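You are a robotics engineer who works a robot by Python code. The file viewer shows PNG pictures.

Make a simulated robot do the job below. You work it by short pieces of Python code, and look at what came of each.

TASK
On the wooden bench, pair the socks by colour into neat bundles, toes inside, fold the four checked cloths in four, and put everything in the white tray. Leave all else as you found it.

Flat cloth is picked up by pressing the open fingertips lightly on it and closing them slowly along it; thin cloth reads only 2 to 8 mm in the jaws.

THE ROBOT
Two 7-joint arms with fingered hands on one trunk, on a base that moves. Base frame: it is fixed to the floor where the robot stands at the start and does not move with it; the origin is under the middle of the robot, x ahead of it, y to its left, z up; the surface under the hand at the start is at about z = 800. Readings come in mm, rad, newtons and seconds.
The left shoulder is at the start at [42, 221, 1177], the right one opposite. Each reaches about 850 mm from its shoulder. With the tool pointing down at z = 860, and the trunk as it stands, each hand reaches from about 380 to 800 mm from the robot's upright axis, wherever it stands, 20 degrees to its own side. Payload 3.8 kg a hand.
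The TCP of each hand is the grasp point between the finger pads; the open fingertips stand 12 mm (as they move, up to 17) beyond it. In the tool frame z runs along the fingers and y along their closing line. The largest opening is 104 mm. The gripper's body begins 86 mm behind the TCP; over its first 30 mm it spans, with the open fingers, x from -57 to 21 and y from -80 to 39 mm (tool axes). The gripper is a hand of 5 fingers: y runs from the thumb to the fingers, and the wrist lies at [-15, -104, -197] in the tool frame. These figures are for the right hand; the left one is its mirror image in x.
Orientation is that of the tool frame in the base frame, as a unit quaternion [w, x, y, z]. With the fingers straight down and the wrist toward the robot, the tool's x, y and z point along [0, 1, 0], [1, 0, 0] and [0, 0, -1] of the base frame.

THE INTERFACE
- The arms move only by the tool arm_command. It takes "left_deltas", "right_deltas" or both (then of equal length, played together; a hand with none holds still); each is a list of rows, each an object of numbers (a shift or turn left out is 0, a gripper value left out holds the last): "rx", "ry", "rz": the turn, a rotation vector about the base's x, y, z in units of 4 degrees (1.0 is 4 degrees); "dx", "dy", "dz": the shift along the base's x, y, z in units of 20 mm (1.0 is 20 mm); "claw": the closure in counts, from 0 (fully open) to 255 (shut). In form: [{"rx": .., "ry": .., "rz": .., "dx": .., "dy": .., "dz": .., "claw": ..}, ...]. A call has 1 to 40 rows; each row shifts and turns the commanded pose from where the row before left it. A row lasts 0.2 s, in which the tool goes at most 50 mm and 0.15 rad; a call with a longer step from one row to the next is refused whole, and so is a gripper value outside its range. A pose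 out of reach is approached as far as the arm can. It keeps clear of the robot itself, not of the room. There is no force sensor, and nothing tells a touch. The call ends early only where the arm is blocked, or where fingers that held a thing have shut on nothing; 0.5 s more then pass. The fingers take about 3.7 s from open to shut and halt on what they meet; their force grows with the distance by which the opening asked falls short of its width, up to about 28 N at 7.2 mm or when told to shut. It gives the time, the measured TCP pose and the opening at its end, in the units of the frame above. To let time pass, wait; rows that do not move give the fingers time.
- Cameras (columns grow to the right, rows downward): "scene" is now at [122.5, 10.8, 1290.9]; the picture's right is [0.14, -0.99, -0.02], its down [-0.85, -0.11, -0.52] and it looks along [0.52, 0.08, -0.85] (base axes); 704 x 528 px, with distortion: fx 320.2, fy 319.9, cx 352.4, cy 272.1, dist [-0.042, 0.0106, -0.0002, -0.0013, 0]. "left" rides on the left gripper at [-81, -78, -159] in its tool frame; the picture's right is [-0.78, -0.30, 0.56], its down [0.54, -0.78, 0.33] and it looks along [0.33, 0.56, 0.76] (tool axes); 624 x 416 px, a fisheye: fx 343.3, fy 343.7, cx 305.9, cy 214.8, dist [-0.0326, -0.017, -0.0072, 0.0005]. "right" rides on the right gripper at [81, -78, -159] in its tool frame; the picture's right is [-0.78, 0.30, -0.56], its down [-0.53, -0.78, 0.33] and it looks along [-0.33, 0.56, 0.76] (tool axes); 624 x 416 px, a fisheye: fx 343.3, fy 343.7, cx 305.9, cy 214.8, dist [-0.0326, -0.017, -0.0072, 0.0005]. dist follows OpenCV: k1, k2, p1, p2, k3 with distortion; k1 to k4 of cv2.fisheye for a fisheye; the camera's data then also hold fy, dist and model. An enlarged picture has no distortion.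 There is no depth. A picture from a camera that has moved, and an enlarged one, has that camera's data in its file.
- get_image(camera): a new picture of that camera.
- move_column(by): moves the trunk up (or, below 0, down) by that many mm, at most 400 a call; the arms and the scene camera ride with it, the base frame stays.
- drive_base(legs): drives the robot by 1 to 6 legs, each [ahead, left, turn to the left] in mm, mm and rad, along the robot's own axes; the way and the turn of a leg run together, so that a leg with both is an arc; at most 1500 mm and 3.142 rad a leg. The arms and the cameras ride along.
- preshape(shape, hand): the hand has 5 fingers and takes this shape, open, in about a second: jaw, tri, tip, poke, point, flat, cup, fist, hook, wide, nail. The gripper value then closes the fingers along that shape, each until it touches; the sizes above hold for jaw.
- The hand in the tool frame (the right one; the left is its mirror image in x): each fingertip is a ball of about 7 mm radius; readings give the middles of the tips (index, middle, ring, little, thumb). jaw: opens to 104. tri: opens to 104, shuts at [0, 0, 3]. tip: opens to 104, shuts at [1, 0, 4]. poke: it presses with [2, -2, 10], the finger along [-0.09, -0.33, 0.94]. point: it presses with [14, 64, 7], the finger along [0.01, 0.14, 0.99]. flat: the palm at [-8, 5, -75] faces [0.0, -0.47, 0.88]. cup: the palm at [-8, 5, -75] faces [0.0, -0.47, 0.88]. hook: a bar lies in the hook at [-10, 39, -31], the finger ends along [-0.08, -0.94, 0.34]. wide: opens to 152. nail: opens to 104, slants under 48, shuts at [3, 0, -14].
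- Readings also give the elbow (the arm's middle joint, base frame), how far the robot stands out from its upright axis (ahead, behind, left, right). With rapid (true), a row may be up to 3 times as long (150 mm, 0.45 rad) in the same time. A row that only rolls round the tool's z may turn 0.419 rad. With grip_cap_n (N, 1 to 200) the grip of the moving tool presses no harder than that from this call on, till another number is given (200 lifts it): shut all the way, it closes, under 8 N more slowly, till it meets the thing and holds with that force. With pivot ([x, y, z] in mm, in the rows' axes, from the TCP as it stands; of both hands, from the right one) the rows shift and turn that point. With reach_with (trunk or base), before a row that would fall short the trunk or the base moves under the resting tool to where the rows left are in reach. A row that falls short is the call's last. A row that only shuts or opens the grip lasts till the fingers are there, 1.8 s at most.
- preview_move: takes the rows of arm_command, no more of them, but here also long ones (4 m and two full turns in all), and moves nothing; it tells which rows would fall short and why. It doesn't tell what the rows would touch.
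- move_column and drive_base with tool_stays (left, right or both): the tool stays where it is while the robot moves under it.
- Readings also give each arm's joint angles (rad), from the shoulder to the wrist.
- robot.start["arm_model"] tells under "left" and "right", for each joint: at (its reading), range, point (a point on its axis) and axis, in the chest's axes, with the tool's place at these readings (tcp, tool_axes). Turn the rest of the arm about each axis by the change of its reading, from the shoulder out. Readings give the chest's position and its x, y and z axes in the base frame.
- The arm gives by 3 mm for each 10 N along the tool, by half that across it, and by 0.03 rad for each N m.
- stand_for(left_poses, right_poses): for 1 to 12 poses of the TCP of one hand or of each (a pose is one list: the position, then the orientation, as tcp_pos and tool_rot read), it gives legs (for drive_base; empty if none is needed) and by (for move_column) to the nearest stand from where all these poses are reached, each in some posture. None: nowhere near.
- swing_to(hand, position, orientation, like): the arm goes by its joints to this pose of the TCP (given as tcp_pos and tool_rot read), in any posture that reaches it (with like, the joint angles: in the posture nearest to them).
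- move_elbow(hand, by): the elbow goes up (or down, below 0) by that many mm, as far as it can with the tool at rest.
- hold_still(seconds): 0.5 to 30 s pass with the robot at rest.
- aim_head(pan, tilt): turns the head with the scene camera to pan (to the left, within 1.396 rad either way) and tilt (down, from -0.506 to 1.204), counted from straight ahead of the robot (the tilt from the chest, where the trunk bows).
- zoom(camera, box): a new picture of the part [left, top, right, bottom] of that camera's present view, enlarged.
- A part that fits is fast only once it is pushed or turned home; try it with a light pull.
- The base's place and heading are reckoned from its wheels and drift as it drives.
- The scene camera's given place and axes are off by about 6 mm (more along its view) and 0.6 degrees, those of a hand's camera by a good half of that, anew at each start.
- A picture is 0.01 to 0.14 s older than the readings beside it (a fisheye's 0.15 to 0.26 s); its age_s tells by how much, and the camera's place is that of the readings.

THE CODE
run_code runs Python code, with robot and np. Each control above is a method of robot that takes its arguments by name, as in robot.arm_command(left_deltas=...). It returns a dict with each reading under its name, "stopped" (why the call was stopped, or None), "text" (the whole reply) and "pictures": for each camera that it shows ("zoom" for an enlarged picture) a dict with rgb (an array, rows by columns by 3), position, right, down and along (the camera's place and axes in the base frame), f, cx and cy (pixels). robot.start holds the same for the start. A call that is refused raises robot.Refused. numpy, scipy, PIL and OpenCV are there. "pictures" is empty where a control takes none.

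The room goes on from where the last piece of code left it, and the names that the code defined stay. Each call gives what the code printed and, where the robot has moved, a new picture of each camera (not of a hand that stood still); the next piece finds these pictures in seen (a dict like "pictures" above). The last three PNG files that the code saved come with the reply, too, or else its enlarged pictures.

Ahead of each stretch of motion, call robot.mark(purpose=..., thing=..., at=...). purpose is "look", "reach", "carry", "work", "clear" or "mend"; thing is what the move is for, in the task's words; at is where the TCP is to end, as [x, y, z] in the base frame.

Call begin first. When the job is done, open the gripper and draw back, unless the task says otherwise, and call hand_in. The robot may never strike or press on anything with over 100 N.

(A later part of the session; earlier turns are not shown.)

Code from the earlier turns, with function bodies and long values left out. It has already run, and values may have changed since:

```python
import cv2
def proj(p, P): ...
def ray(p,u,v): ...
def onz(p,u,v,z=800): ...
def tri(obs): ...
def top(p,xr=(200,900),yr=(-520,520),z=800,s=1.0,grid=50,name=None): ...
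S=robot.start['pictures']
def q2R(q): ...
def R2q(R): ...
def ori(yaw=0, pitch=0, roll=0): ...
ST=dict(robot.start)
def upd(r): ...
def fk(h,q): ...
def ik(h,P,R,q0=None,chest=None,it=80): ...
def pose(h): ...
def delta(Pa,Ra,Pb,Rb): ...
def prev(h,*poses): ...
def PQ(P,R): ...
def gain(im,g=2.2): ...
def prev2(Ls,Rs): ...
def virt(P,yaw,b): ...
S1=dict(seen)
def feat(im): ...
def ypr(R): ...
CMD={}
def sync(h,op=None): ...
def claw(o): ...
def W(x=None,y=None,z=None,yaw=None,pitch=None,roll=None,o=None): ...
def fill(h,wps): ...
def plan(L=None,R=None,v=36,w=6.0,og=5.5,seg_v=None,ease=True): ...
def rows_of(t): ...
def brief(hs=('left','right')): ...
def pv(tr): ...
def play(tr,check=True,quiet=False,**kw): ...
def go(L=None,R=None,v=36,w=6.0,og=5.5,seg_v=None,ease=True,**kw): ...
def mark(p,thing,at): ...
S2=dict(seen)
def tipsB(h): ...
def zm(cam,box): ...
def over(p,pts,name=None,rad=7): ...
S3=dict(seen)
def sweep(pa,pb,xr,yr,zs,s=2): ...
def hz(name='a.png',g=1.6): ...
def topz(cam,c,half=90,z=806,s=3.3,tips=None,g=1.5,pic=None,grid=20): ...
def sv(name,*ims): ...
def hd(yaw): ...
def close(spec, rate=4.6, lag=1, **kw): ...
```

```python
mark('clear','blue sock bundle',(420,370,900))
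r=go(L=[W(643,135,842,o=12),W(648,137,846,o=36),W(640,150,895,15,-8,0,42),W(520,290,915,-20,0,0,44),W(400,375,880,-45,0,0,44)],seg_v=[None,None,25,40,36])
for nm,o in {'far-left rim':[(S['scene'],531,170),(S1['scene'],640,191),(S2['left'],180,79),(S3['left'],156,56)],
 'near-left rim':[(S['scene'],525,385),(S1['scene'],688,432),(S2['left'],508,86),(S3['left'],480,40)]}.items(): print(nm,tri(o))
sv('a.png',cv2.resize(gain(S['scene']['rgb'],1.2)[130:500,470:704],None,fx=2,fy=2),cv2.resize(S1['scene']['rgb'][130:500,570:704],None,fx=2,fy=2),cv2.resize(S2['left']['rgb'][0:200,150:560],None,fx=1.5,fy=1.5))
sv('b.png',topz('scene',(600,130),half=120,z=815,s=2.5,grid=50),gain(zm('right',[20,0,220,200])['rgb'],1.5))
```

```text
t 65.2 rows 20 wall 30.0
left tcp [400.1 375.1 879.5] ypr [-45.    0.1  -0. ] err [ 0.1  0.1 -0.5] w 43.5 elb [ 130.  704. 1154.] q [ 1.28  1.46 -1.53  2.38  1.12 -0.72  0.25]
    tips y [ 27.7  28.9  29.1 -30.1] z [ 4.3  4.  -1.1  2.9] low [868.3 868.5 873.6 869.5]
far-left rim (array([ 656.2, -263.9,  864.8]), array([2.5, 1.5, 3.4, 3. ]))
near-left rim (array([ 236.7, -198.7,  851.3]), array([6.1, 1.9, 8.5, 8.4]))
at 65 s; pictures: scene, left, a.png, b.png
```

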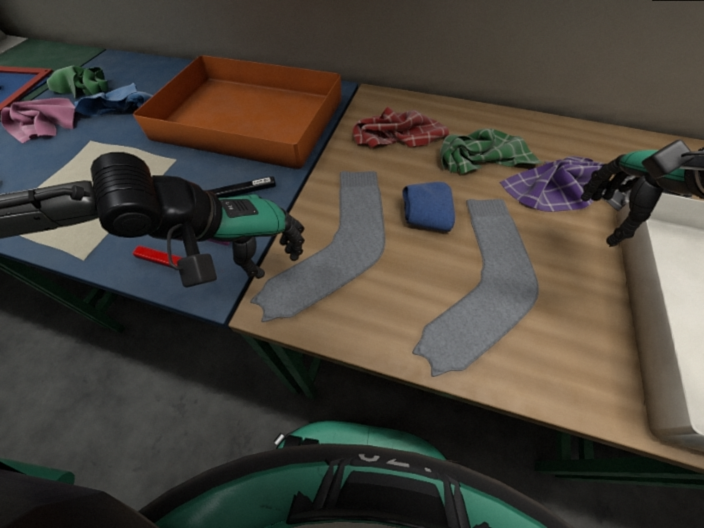

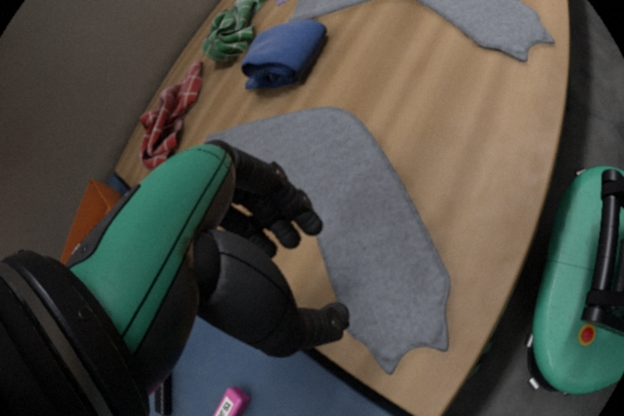

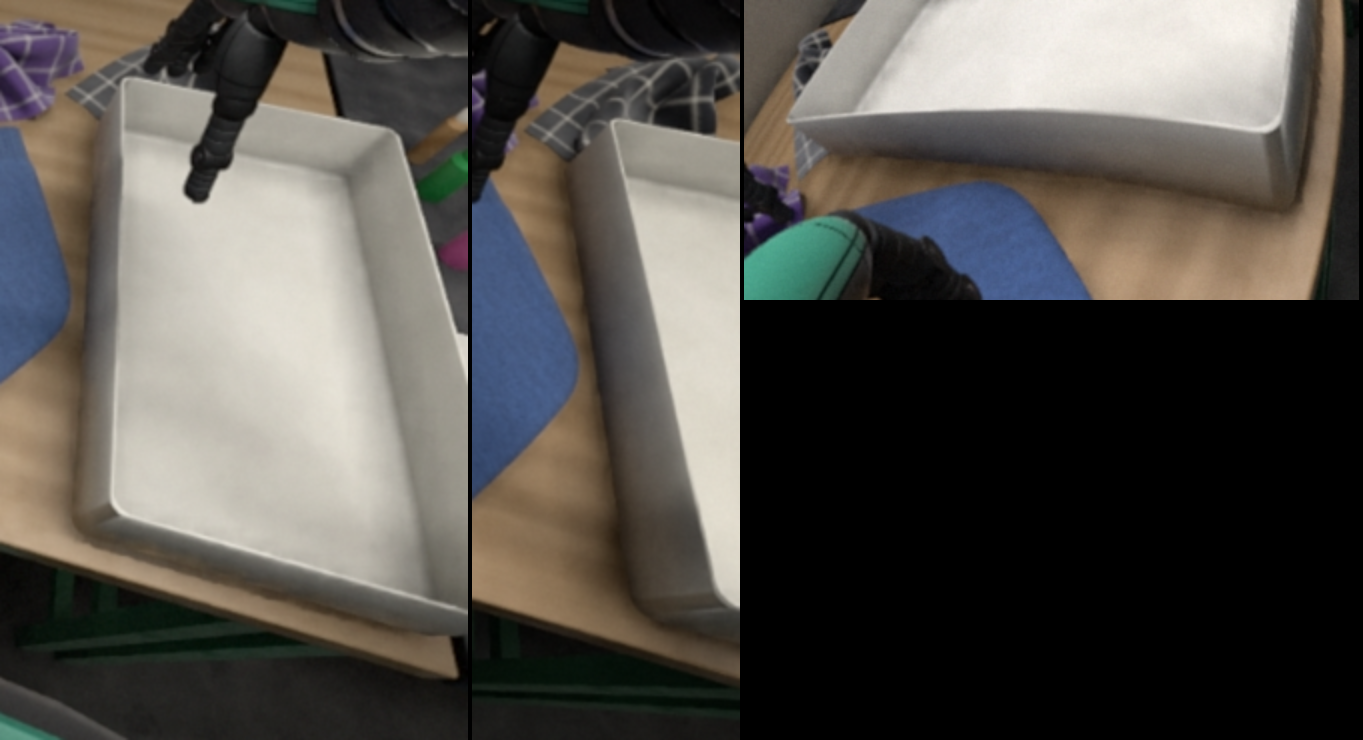

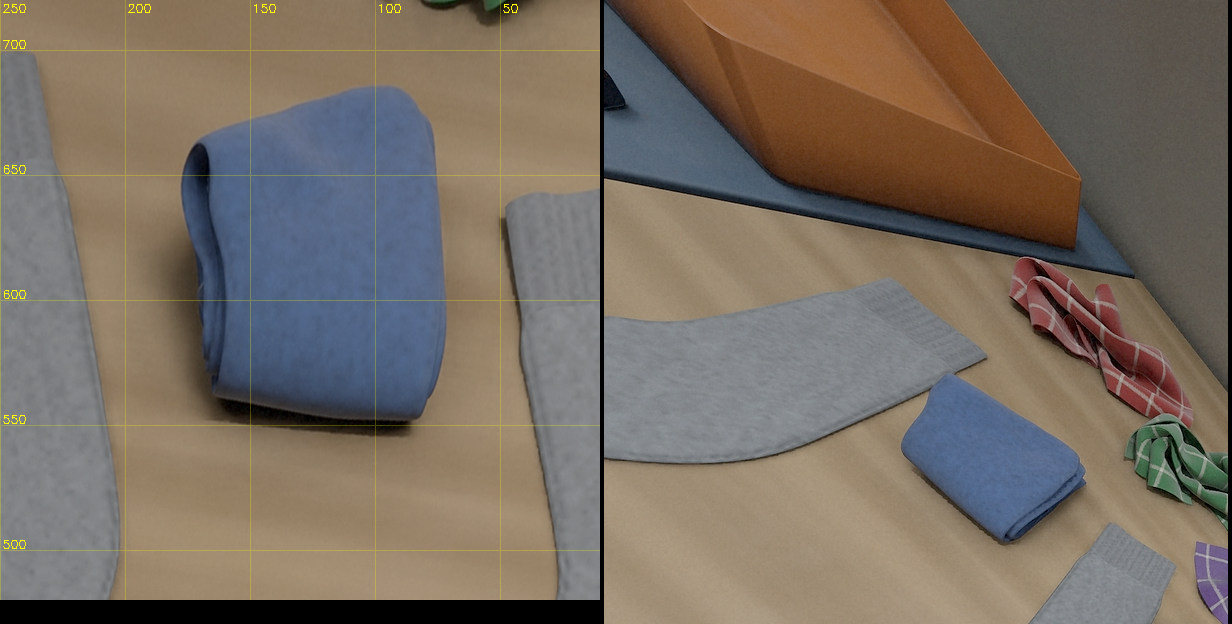

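```python
print([onz(S['scene'],u,v,z).round() for u,v,z in [(531,170,865),(668,196,865),(526,386,865),(644,219,805),(685,424,805),(533,198,805)]])
mark('reach','blue sock bundle',(585,127,822))
r=go(R=[W(545,30,915,0,6,0,58),W(573,127,875,-5,12,0,50)])
sv('b.png',topz('right',(600,130),half=100,z=818,s=3,tips=tipsB('right')),gain(zm('left',[200,0,380,130])['rgb'],1.5))
```

```text
[array([ 657., -262.,  865.]), array([ 621., -509.,  865.]), array([ 238., -193.,  865.]), array([ 616., -508.,  805.]), array([ 228., -439.,  805.]), array([ 645., -290.,  805.])]
t 67.2 rows 8 wall 2.1
right tcp [573.3 128.  875.2] ypr [-4.9 11.9  0. ] err [0.3 1.  0.2] w 49.7 elb [ 229. -115.  947.] q [ 0.64  0.39 -0.8   1.9  -0.02 -1.45  0.92]
    tips y [ 32.   32.3  33.1 -33. ] z [3.7 4.7 1.3 3.1] low [871.2 870.2 873.7 858.4]
at 67 s; pictures: scene, right, b.png
```

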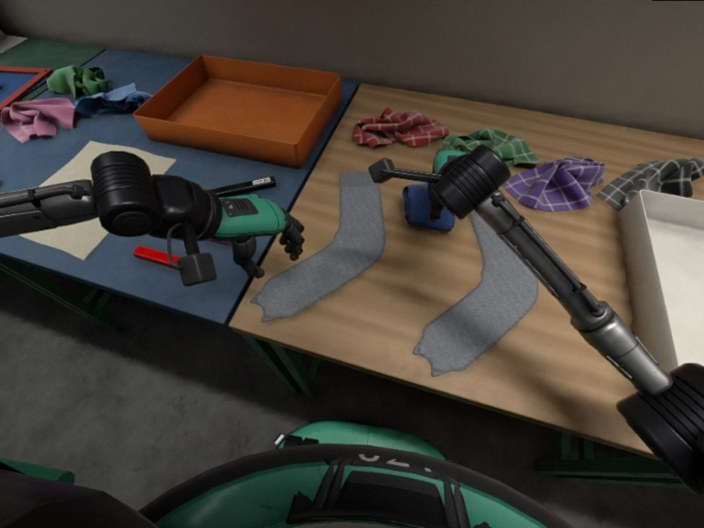

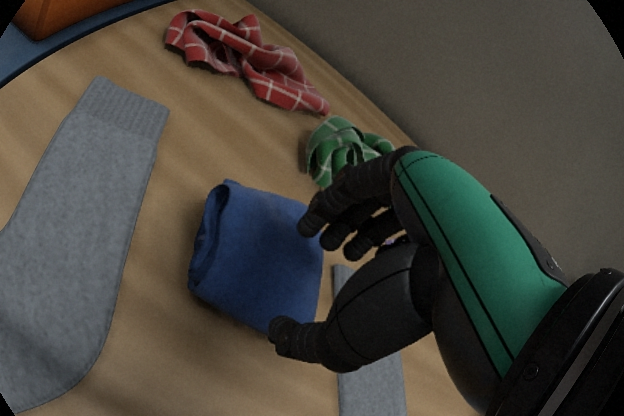

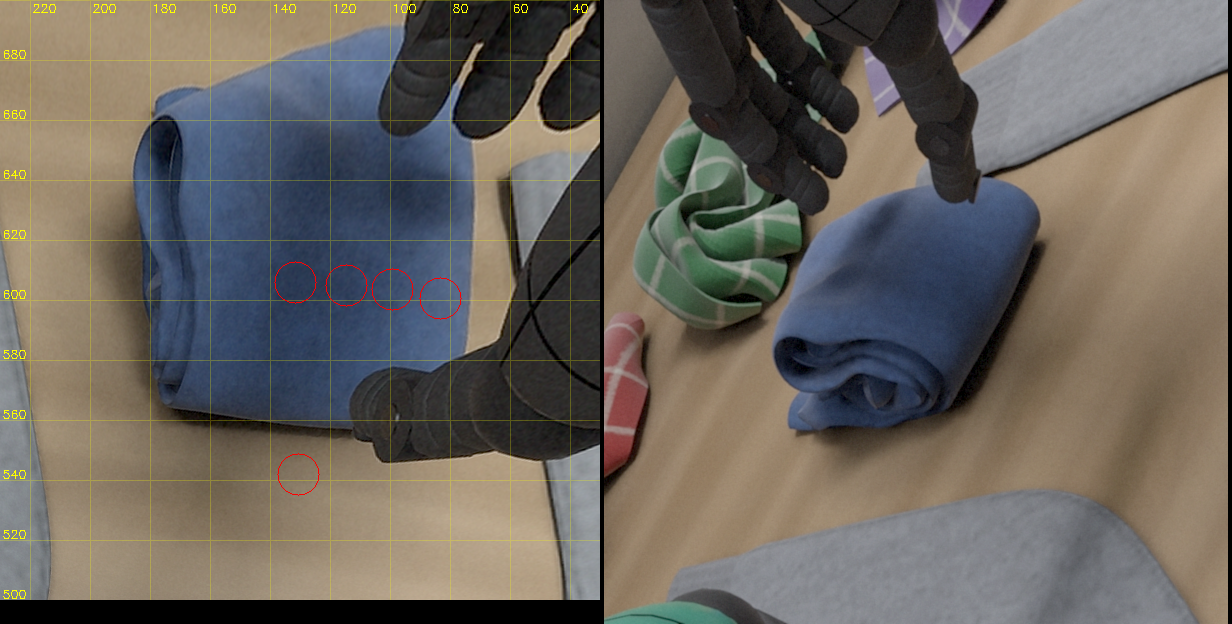

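```python
r=go(R=[W(576,133,838,-5,10),W(z=821)],seg_v=[22,9])
r=close({'right':0.6})
sv('b.png',gain(zm('right',[170,150,420,400])['rgb'],1.6),gain(zm('left',[200,0,380,130])['rgb'],1.5))
```

```text
t 68.4 rows 5 wall 18.2
right tcp [576.7 134.5 825.5] ypr [-5.  10.5  0.2] err [0.7 1.5 4.5] w 50.2 elb [ 221. -110.  940.] q [ 0.6   0.37 -0.84  1.78 -0.05 -1.34  0.97]
    tips y [ 32.   32.3  33.1 -33. ] z [3.7 4.7 1.3 3.1] low [820.7 819.7 823.1 809.5]
t 71.3 rows 12 wall 70.9
right tcp [589.5 133.4 827.4] ypr [-4.9 10.6  0.3] err [-0.2  1.6  6.4] w 15.1 elb [ 228. -106.  943.] q [ 0.63  0.35 -0.83  1.74 -0.04 -1.32  0.95]
    tips y [17.  15.  13.9 -4.7] z [ 4.1  2.9  1.5 -1.2] low [819.5 820.2 821.3 820.7]
at 72 s; pictures: scene, right, b.png
```

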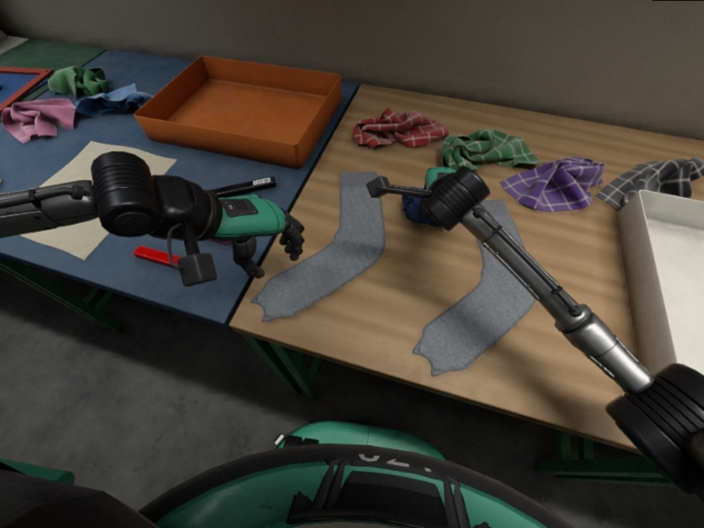

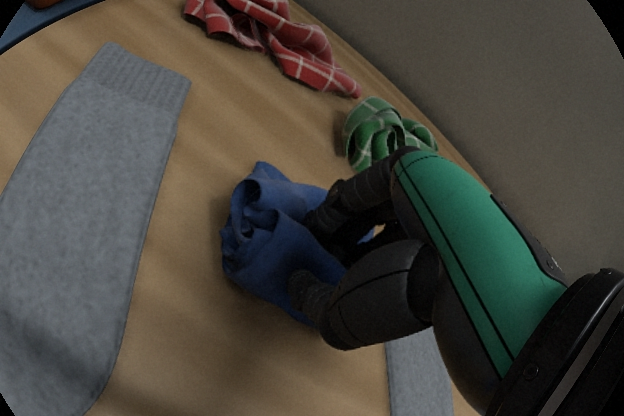

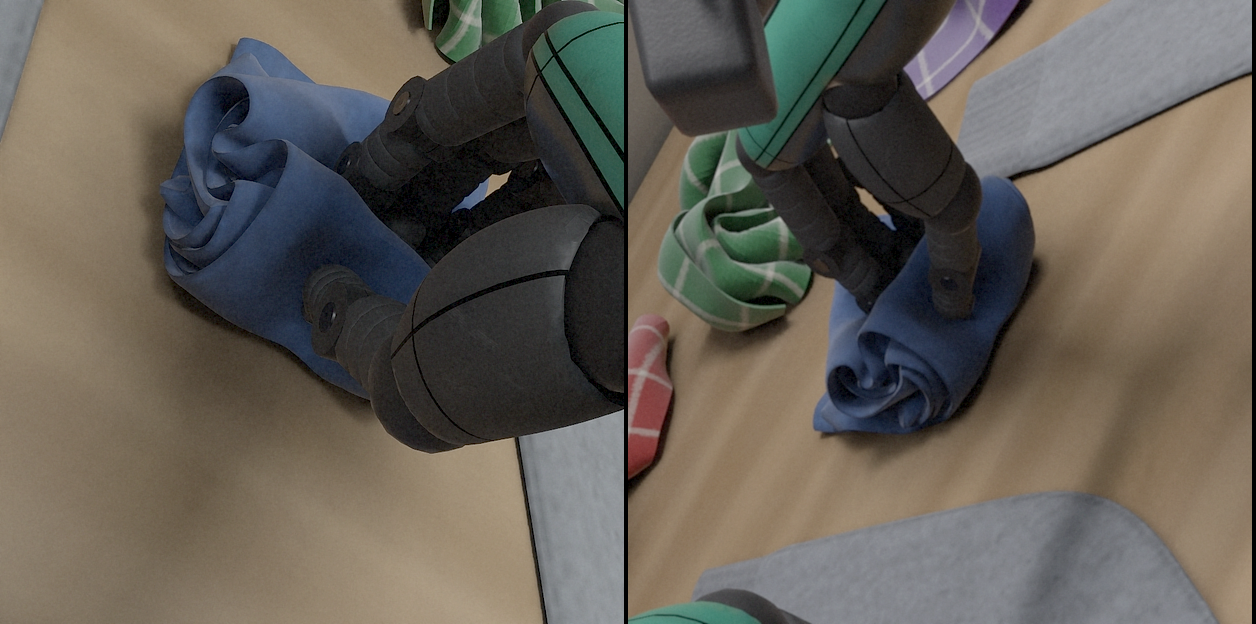

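```python
mark('carry','blue sock bundle',(545,-335,835))
r=go(R=[W(589,130,865,-5,10),W(582,90,930,-5,10),W(570,10,965,-6,10)],seg_v=[15,25,30])
sv('b.png',gain(zm('right',[150,150,420,416])['rgb'],1.6),gain(zm('scene',[440,100,620,240])['rgb'],1.5))
```

```text
t 74.1 rows 10 wall 42.7
right tcp [570.9  10.7 966.3] ypr [-5.7 10.   0.1] err [0.9 0.7 1.3] w 11.6 elb [ 221. -184.  981.] q [ 0.66  0.62 -0.49  2.08  0.33 -1.56  0.74]
    tips y [17. 15. 11. -4.] z [4.4 3.8 1.4 0. ] low [957.9 958.1 959.8 958.6]
at 74 s; pictures: scene, right, b.png
```

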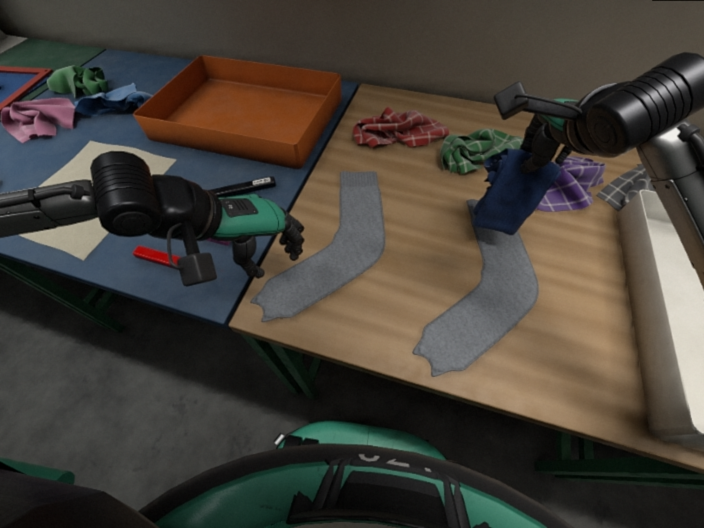

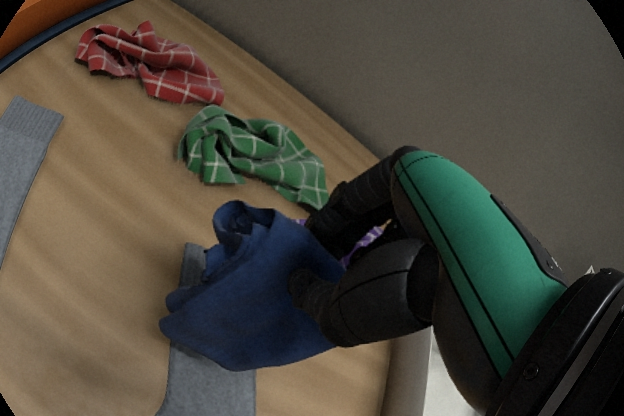

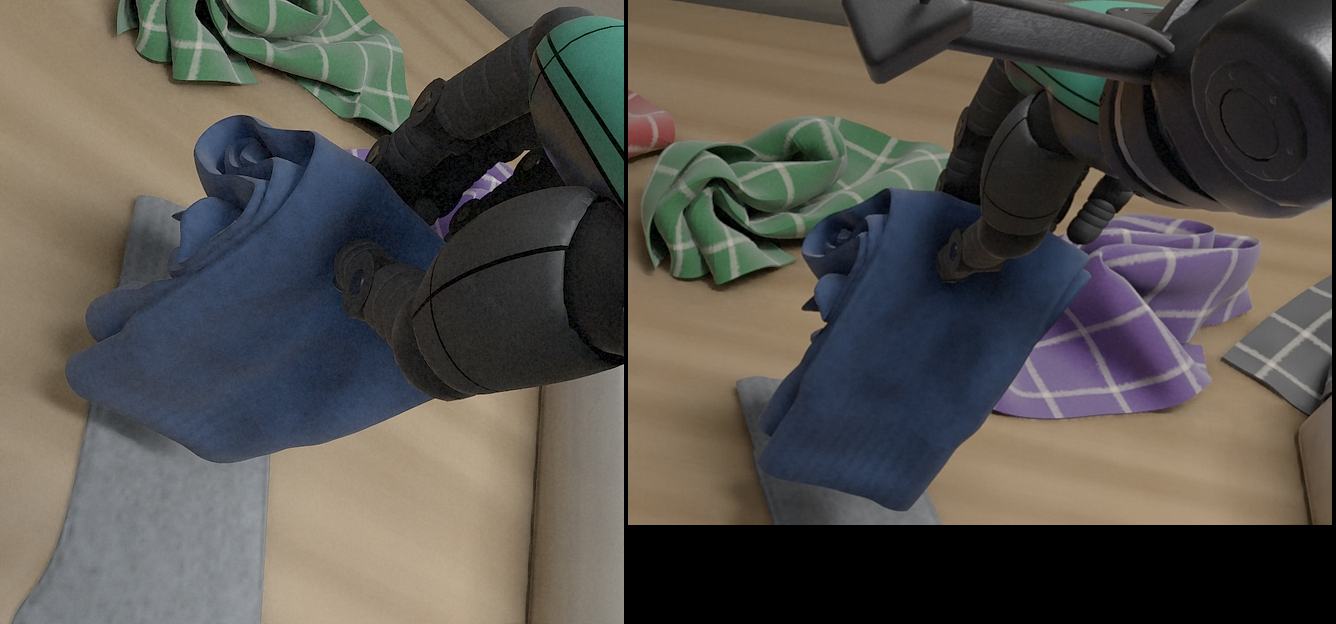

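```python
zr=zm('right',[150,150,420,416]); zs=zm('scene',[440,100,620,240]); zl=zm('left',[250,0,450,110])
print(tri([(zr,68,372),(zs,137,472)]),tri([(zr,222,462),(zs,277,510)]),tri([(zr,173,214),(zs,175,305)]),tri([(zr,240,115),(zs,215,203)]))
sv('a.png',gain(zl['rgb'],1.5))
```

```text
(array([547.1,  52. , 845.8]), array([5.2, 5.2])) (array([535.3, -18.7, 839.1]), array([2.6, 2.6])) (array([584. ,  54.4, 919.3]), array([4.3, 4.3])) (array([592.3,  56. , 969.4]), array([6.8, 6.8]))
at 75 s; pictures: a.png
```

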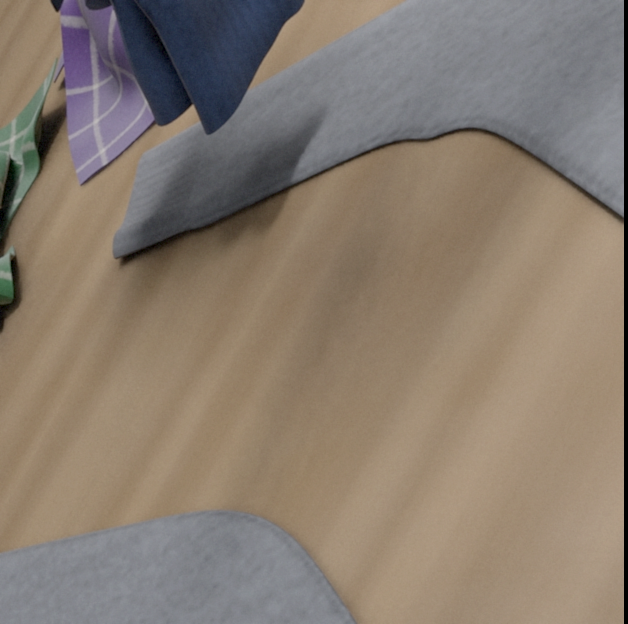

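```python
TU=np.array([0.987,-0.162]); TV=np.array([-0.162,-0.987]); TO=np.array([243.,-186.])
def TR(a,b,z,yaw=-9,pitch=None,roll=None,o=None):
    p=TO+a*TU+b*TV; return W(p[0],p[1],z,yaw,pitch,roll,o)
r=go(R=[W(575,-130,1010,-7,10),TR(385,110,1015),TR(420,172,985),TR(415,172,940),TR(375,172,918),TR(330,172,880),TR(312,172,856)],seg_v=[32,32,25,18,16,16,14])
sv('b.png',gain(zm('right',[150,150,420,416])['rgb'],1.6))
```

```text
t 81.3 rows 28 wall 82.0
right tcp [ 523.4 -405.3  857. ] ypr [-8.9 10.1  0.1] err [0.3 1.  1. ] w 9.7 elb [  86. -265. 1009.] q [ 0.04  0.93  0.37  1.42  1.07 -0.9  -0.25]
    tips y [17.1 15.   9.  -4. ] z [4.8 3.8 0.5 0.2] low [848.3 848.9 851.  849.1]
at 81 s; pictures: scene, right, b.png
```

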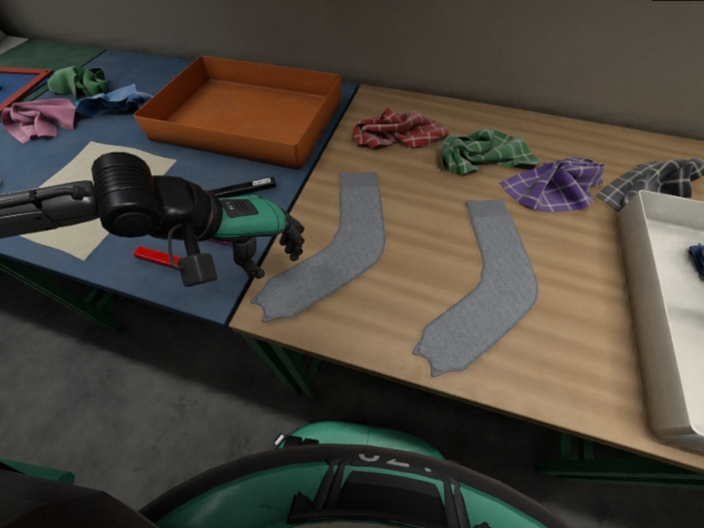

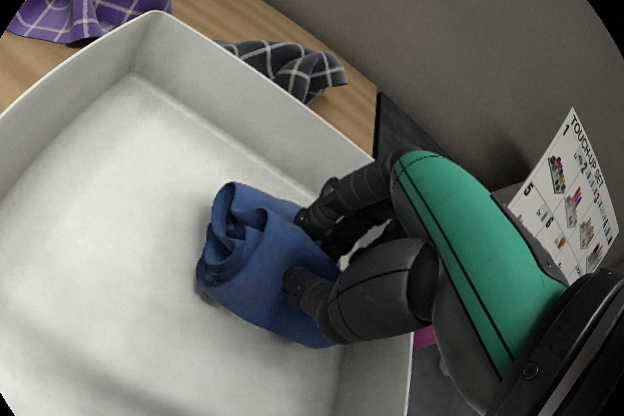

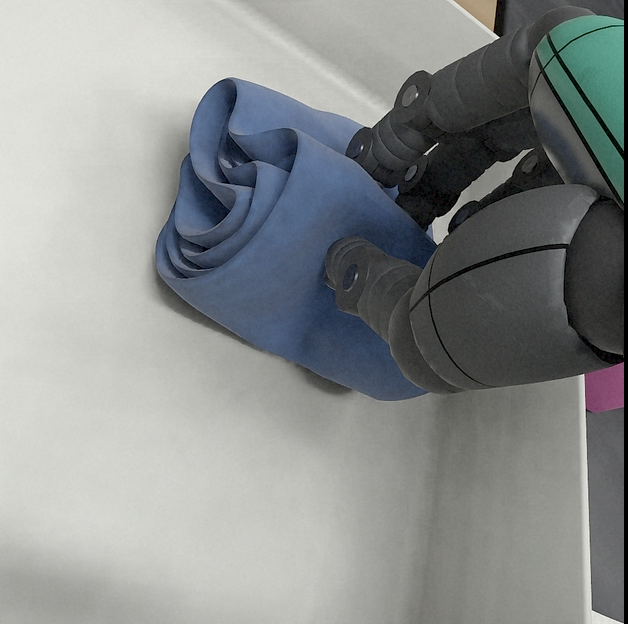

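```python
mark('look','blue sock bundle in the tray',CMD['right'])
r=upd(robot.aim_head(pan=-0.25,tilt=0.913))
sc=robot.get_image(camera='scene')['pictures']['scene']; u,v=proj(sc,(540,-400,830)); print(u,v)
sv('b.png',gain(zm('scene',[u-60,v-45,u+60,v+45])['rgb'],1.5))
```

```text
561.048592422318 182.4961495105608
at 83 s; pictures: scene, b.png
```

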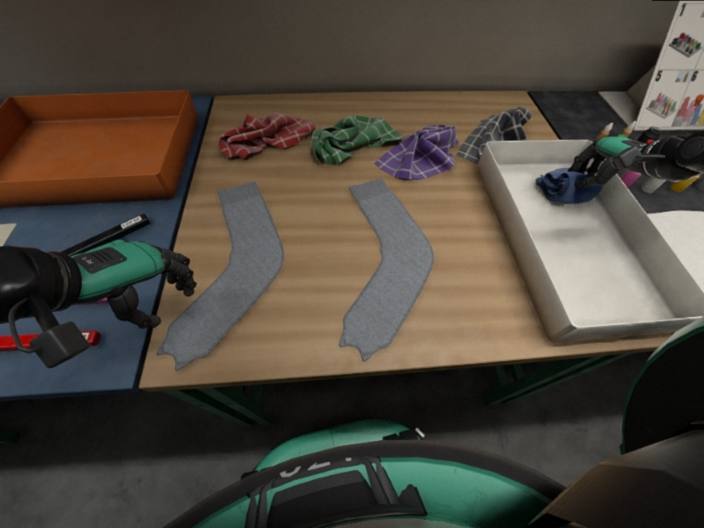

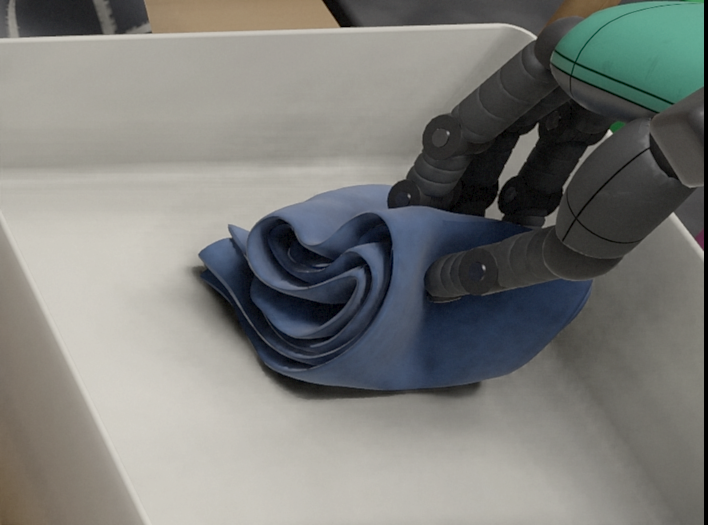

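```python
r=go(R=[TR(330,172,850,pitch=6),TR(346,172,842,pitch=2)],v=12,quiet=True)
mark('clear','blue sock bundle',(590,-100,950))
r=go(R=[TR(350,172,842,o=14),TR(356,172,848,o=36),TR(350,165,900,o=44),W(575,-250,945,-3,1.5,0,44),W(600,-60,950,4,1.5,0,44)],seg_v=[None,None,22,36,38])
sv('b.png',gain(zm('scene',[u-60,v-45,u+60,v+45])['rgb'],1.5))
sv('a.png',topz('scene',(500,210),half=250,z=803,s=1.6,grid=50))
```

```text
t 91.2 rows 20 wall 51.7
right tcp [600.3 -59.2 951.5] ypr [ 3.9  1.4 -0.3] err [0.3 0.8 1.5] w 44.6 elb [ 223. -207. 1005.] q [ 0.72  0.71 -0.38  1.83  0.66 -1.46  0.39]
    tips y [ 28.9  28.9  29.  -30.7] z [4.2 3.7 0.8 2.7] low [941.  941.5 944.5 941.1]
at 91 s; pictures: scene, right, b.png, a.png
```

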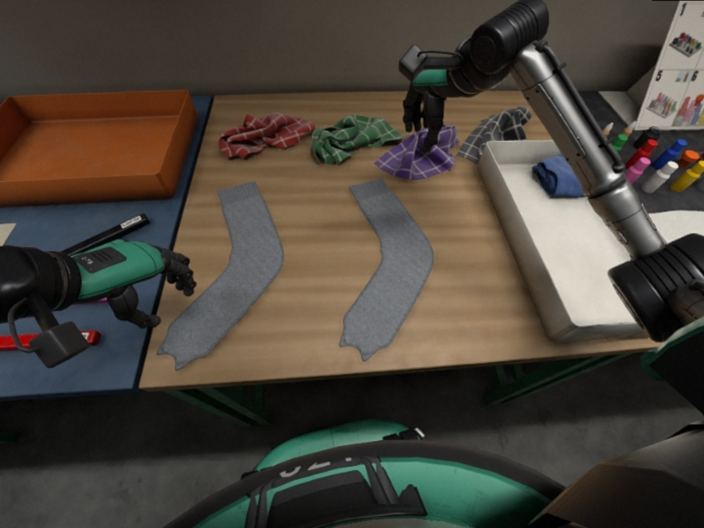

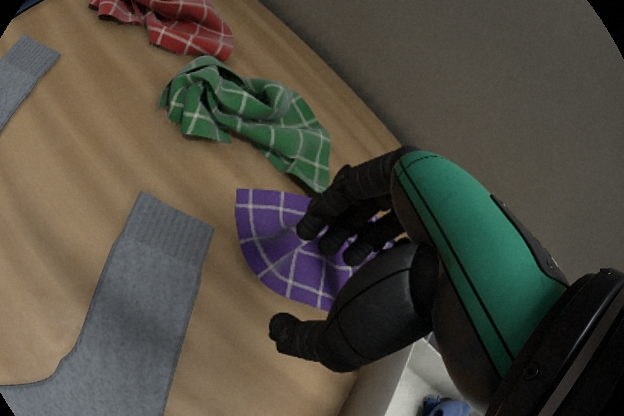

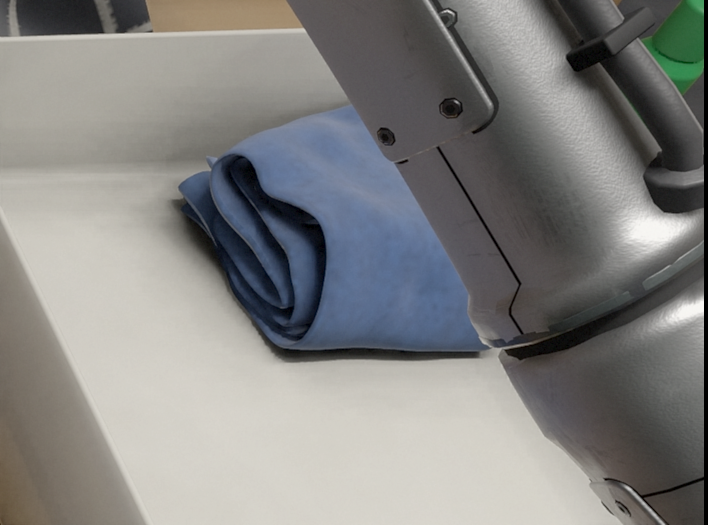

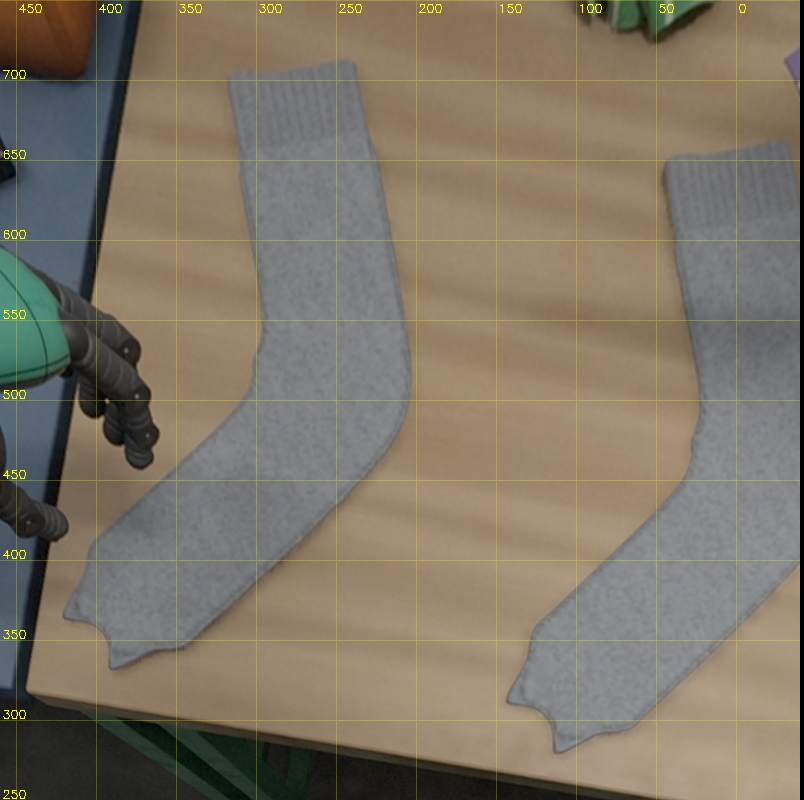

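```python
mark('reach','grey sock',(667,284,814))
r=go(L=[W(392,369,868,-46,0.5,0,42),W(381,361,830,-46,0.7,0,42)],R=[W(650,190,900,6,1.5,0,42),W(667,284,834,7,1.5,0,42)])
sv('a.png',topz('left',(385,360),z=802,tips=tipsB('left')),topz('right',(665,280),z=806,tips=tipsB('right')))
```

```text
t 94.0 rows 12 wall 2.4
left tcp [380.9 361.4 829.9] ypr [-46.    0.4   0.1] err [-0.1  0.4 -0.1] w 43.2 elb [ 139.  701. 1138.] q [ 1.16  1.41 -1.6   2.37  0.86 -0.64  0.39]
    tips y [ 27.7  27.5  29.1 -30.1] z [ 4.3  3.9 -1.1  2.9] low [818.8 819.2 824.2 819.8]
right tcp [666.7 285.1 834.3] ypr [ 6.9  1.5 -0. ] err [-0.3  1.1  0.3] w 42.9 elb [ 322.   29. 1035.] q [ 1.12 -0.1  -1.04  0.91  0.31 -1.12  0.81]
    tips y [ 28.6  28.   28.2 -29.3] z [3.3 4.2 1.3 3.2] low [824.8 823.9 826.8 823.3]
at 94 s; pictures: scene, right, left, a.png
```

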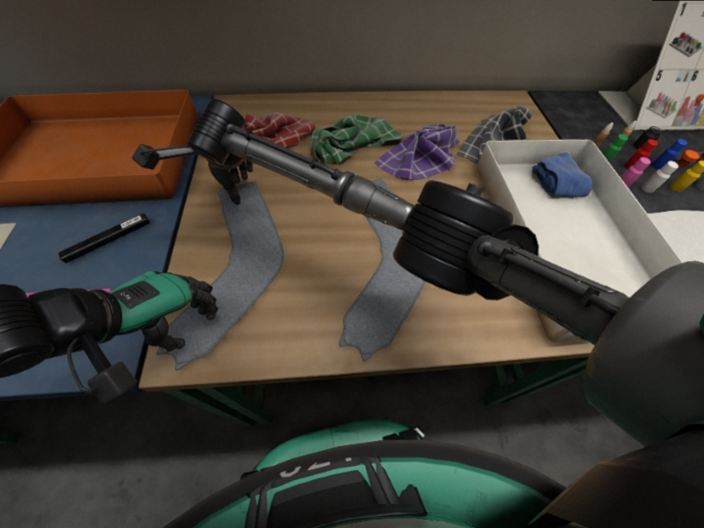

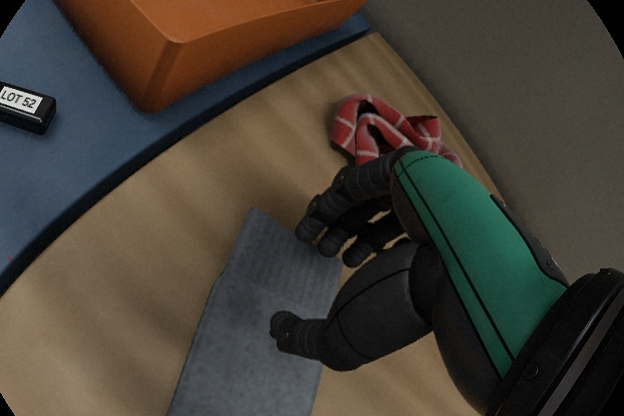

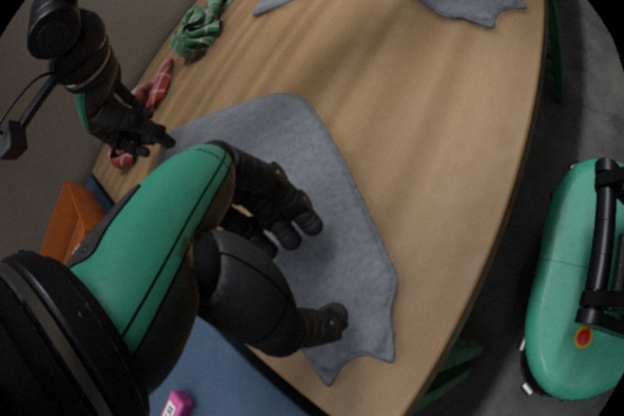

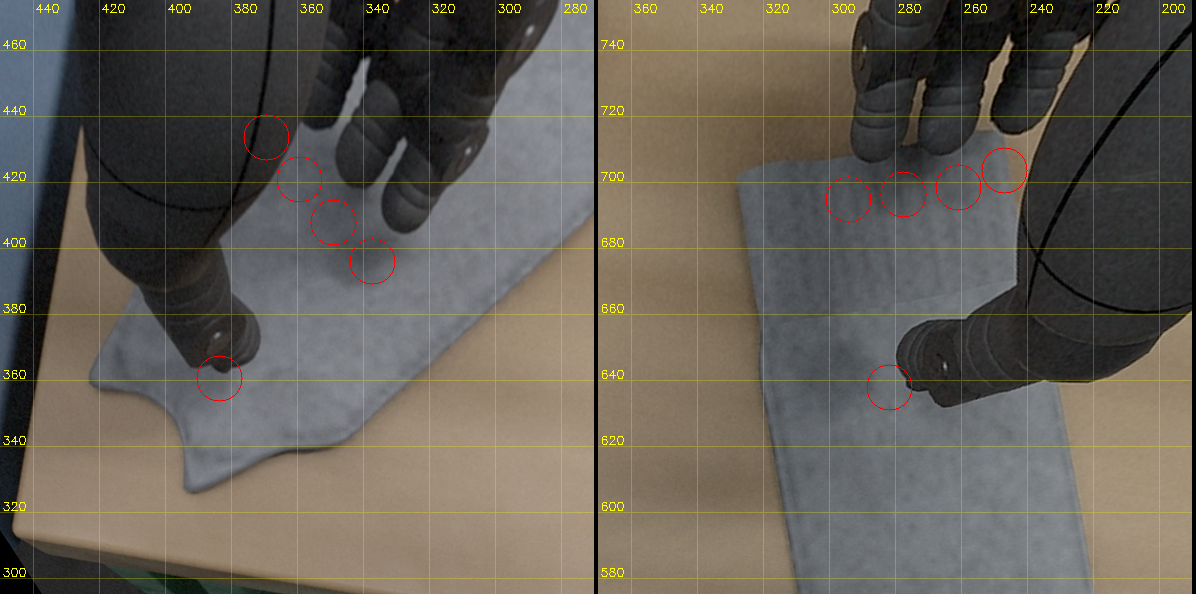

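```python
r=go(L=[W(381,362,818,pitch=0.8),W(z=809)],R=[W(664,286,822,pitch=1.2),W(z=812.5)],seg_v=[10,7])
def errz(h): return ST[h+'_tcp_pos'][2]-CMD[h][2]
if min(errz('left'),errz('right'))>1.8:
    r=close({'left':0,'right':0})
hz();
```

```text
t 95.0 rows 4 wall 3.0
left tcp [381.3 362.1 811.2] ypr [-45.9   0.7  -0.2] err [0.3 0.1 2.2] w 43.5 elb [ 143.  699. 1132.] q [ 1.13  1.38 -1.62  2.33  0.81 -0.6   0.41]
    tips y [ 27.7  27.5  29.1 -29.5] z [ 4.3  3.9 -1.1  2.8] low [800.2 800.6 805.6 801. ]
right tcp [663.8 286.8 814.4] ypr [6.9 1.1 0.1] err [-0.2  0.8  1.9] w 42.7 elb [ 327.   28. 1044.] q [ 1.16 -0.09 -1.19  0.86  0.42 -1.05  0.88]
    tips y [ 28.6  28.   28.2 -29.3] z [3.3 4.2 1.3 3.2] low [804.7 803.7 806.6 803.6]
t 100.1 rows 11 wall 41.3
left tcp [380.7 361.7 811.5] ypr [-45.9   0.9  -0.2] err [-0.3 -0.3  2.5] w 1.4 elb [ 142.  699. 1132.] q [ 1.13  1.39 -1.62  2.33  0.81 -0.59  0.4 ]
    tips y [9.4 5.1 3.4 0.8] z [3.5 2.  0.4 0. ] low [801.2 802.5 804.  804.5]
right tcp [663.6 287.  813.7] ypr [6.9 1.1 0.1] err [-0.4  1.   1.2] w 0.0 elb [ 327.   28. 1043.] q [ 1.16 -0.09 -1.18  0.86  0.41 -1.05  0.88]
    tips y [ 2.7 -1.3  0.2  3.8] z [ 4.3  3.6 -0.3  1.7] low [802.5 803.1 807.  805.1]
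at 100 s; pictures: scene, right, left, a.png
```

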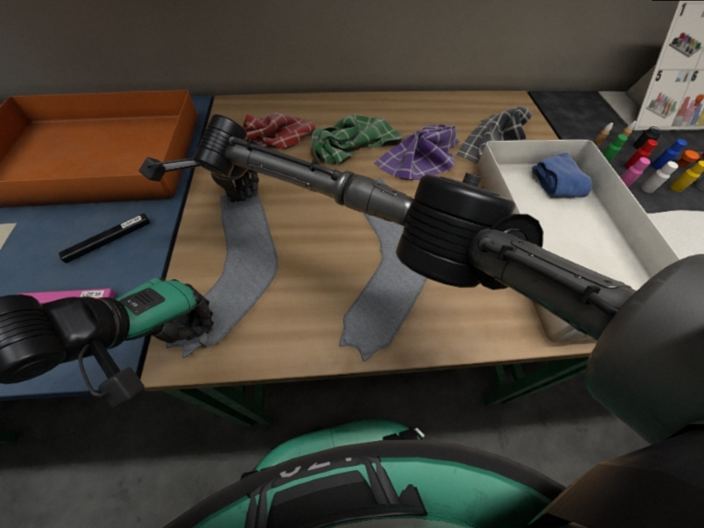

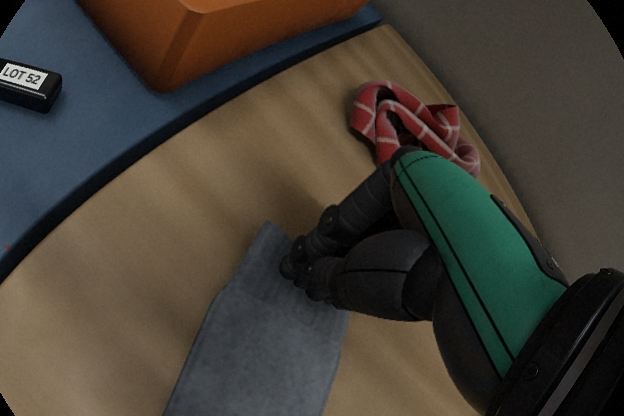

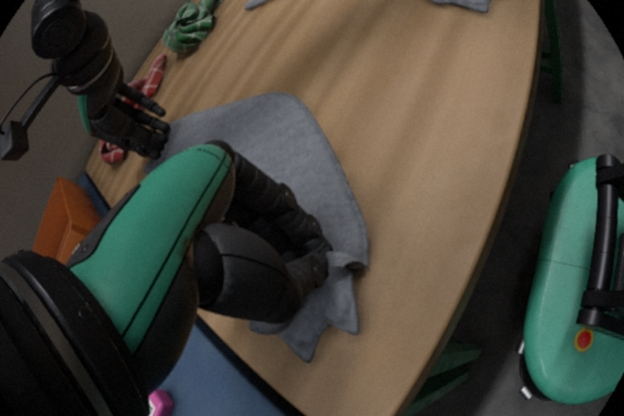

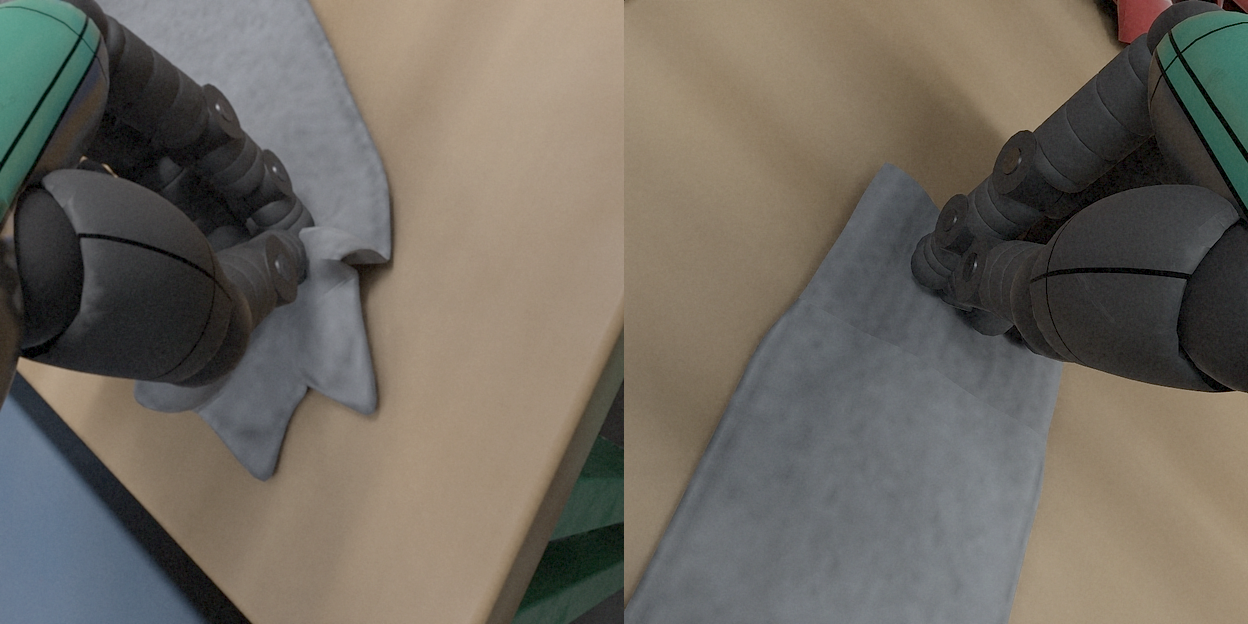

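```python
p=seen['right']; c1=onz(p,268,221,806); print(c1)
mark('mend','grey sock cuff',(636,284,812))
r=go(R=[W(z=824,o=8),W(636,285,826,4,2.4,0,52),W(z=810.5)],seg_v=[10,20,8])
sv('a.png',topz('right',(640,280),z=806,tips=tipsB('right')))
```

```text
[684.55026353 320.05074957 806.        ]
t 103.5 rows 13 wall 22.2
right tcp [636.2 286.4 814. ] ypr [ 4.3  2.4 -0.3] err [0.2 1.4 3.5] w 51.0 elb [ 333.   -0. 1047.] q [ 1.2   0.01 -1.38  1.06  0.46 -1.13  1.11]
    tips y [ 32.8  33.3  32.4 -33.8] z [4.  3.6 0.8 3.4] low [804.4 804.9 807.7 802.2]
at 103 s; pictures: scene, right, a.png
```

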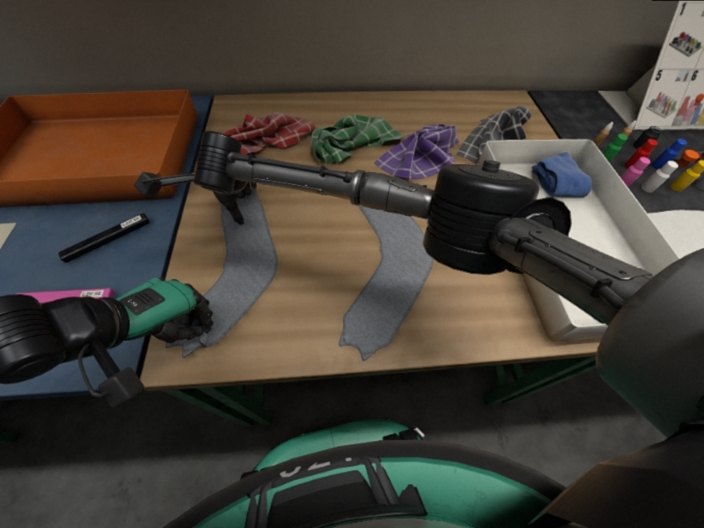

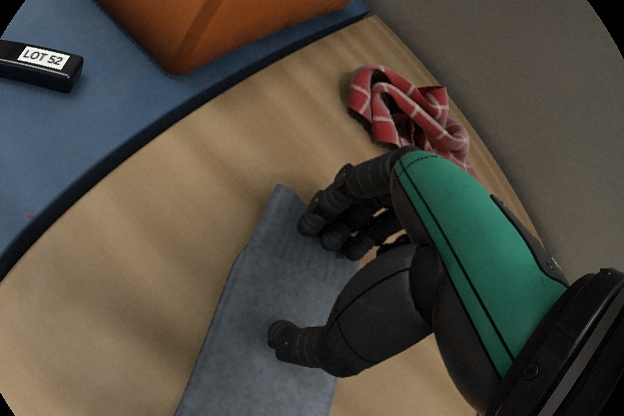

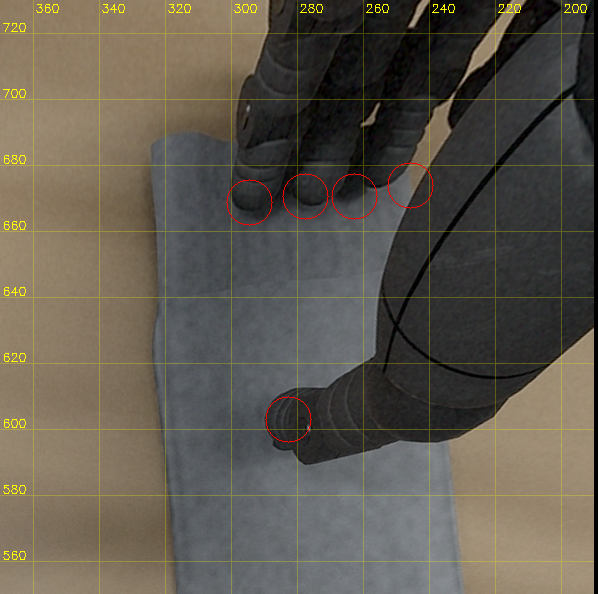

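```python
r=go(R=[W(pitch=1.7,o=44),W(o=0)],og=4.5,ease=False)
hz();
```

```text
t 107.3 rows 12 wall 30.5
right tcp [636.1 286.3 812.8] ypr [4.3 2.  0. ] err [0.1 1.3 2.3] w 5.9 elb [ 333.   -0. 1047.] q [ 1.2   0.01 -1.38  1.06  0.47 -1.12  1.1 ]
    tips y [12.5  7.7  6.4  1.3] z [ 4.3  1.3  0.  -1.9] low [801.9 804.8 806.  807.7]
at 108 s; pictures: scene, right, a.png
```

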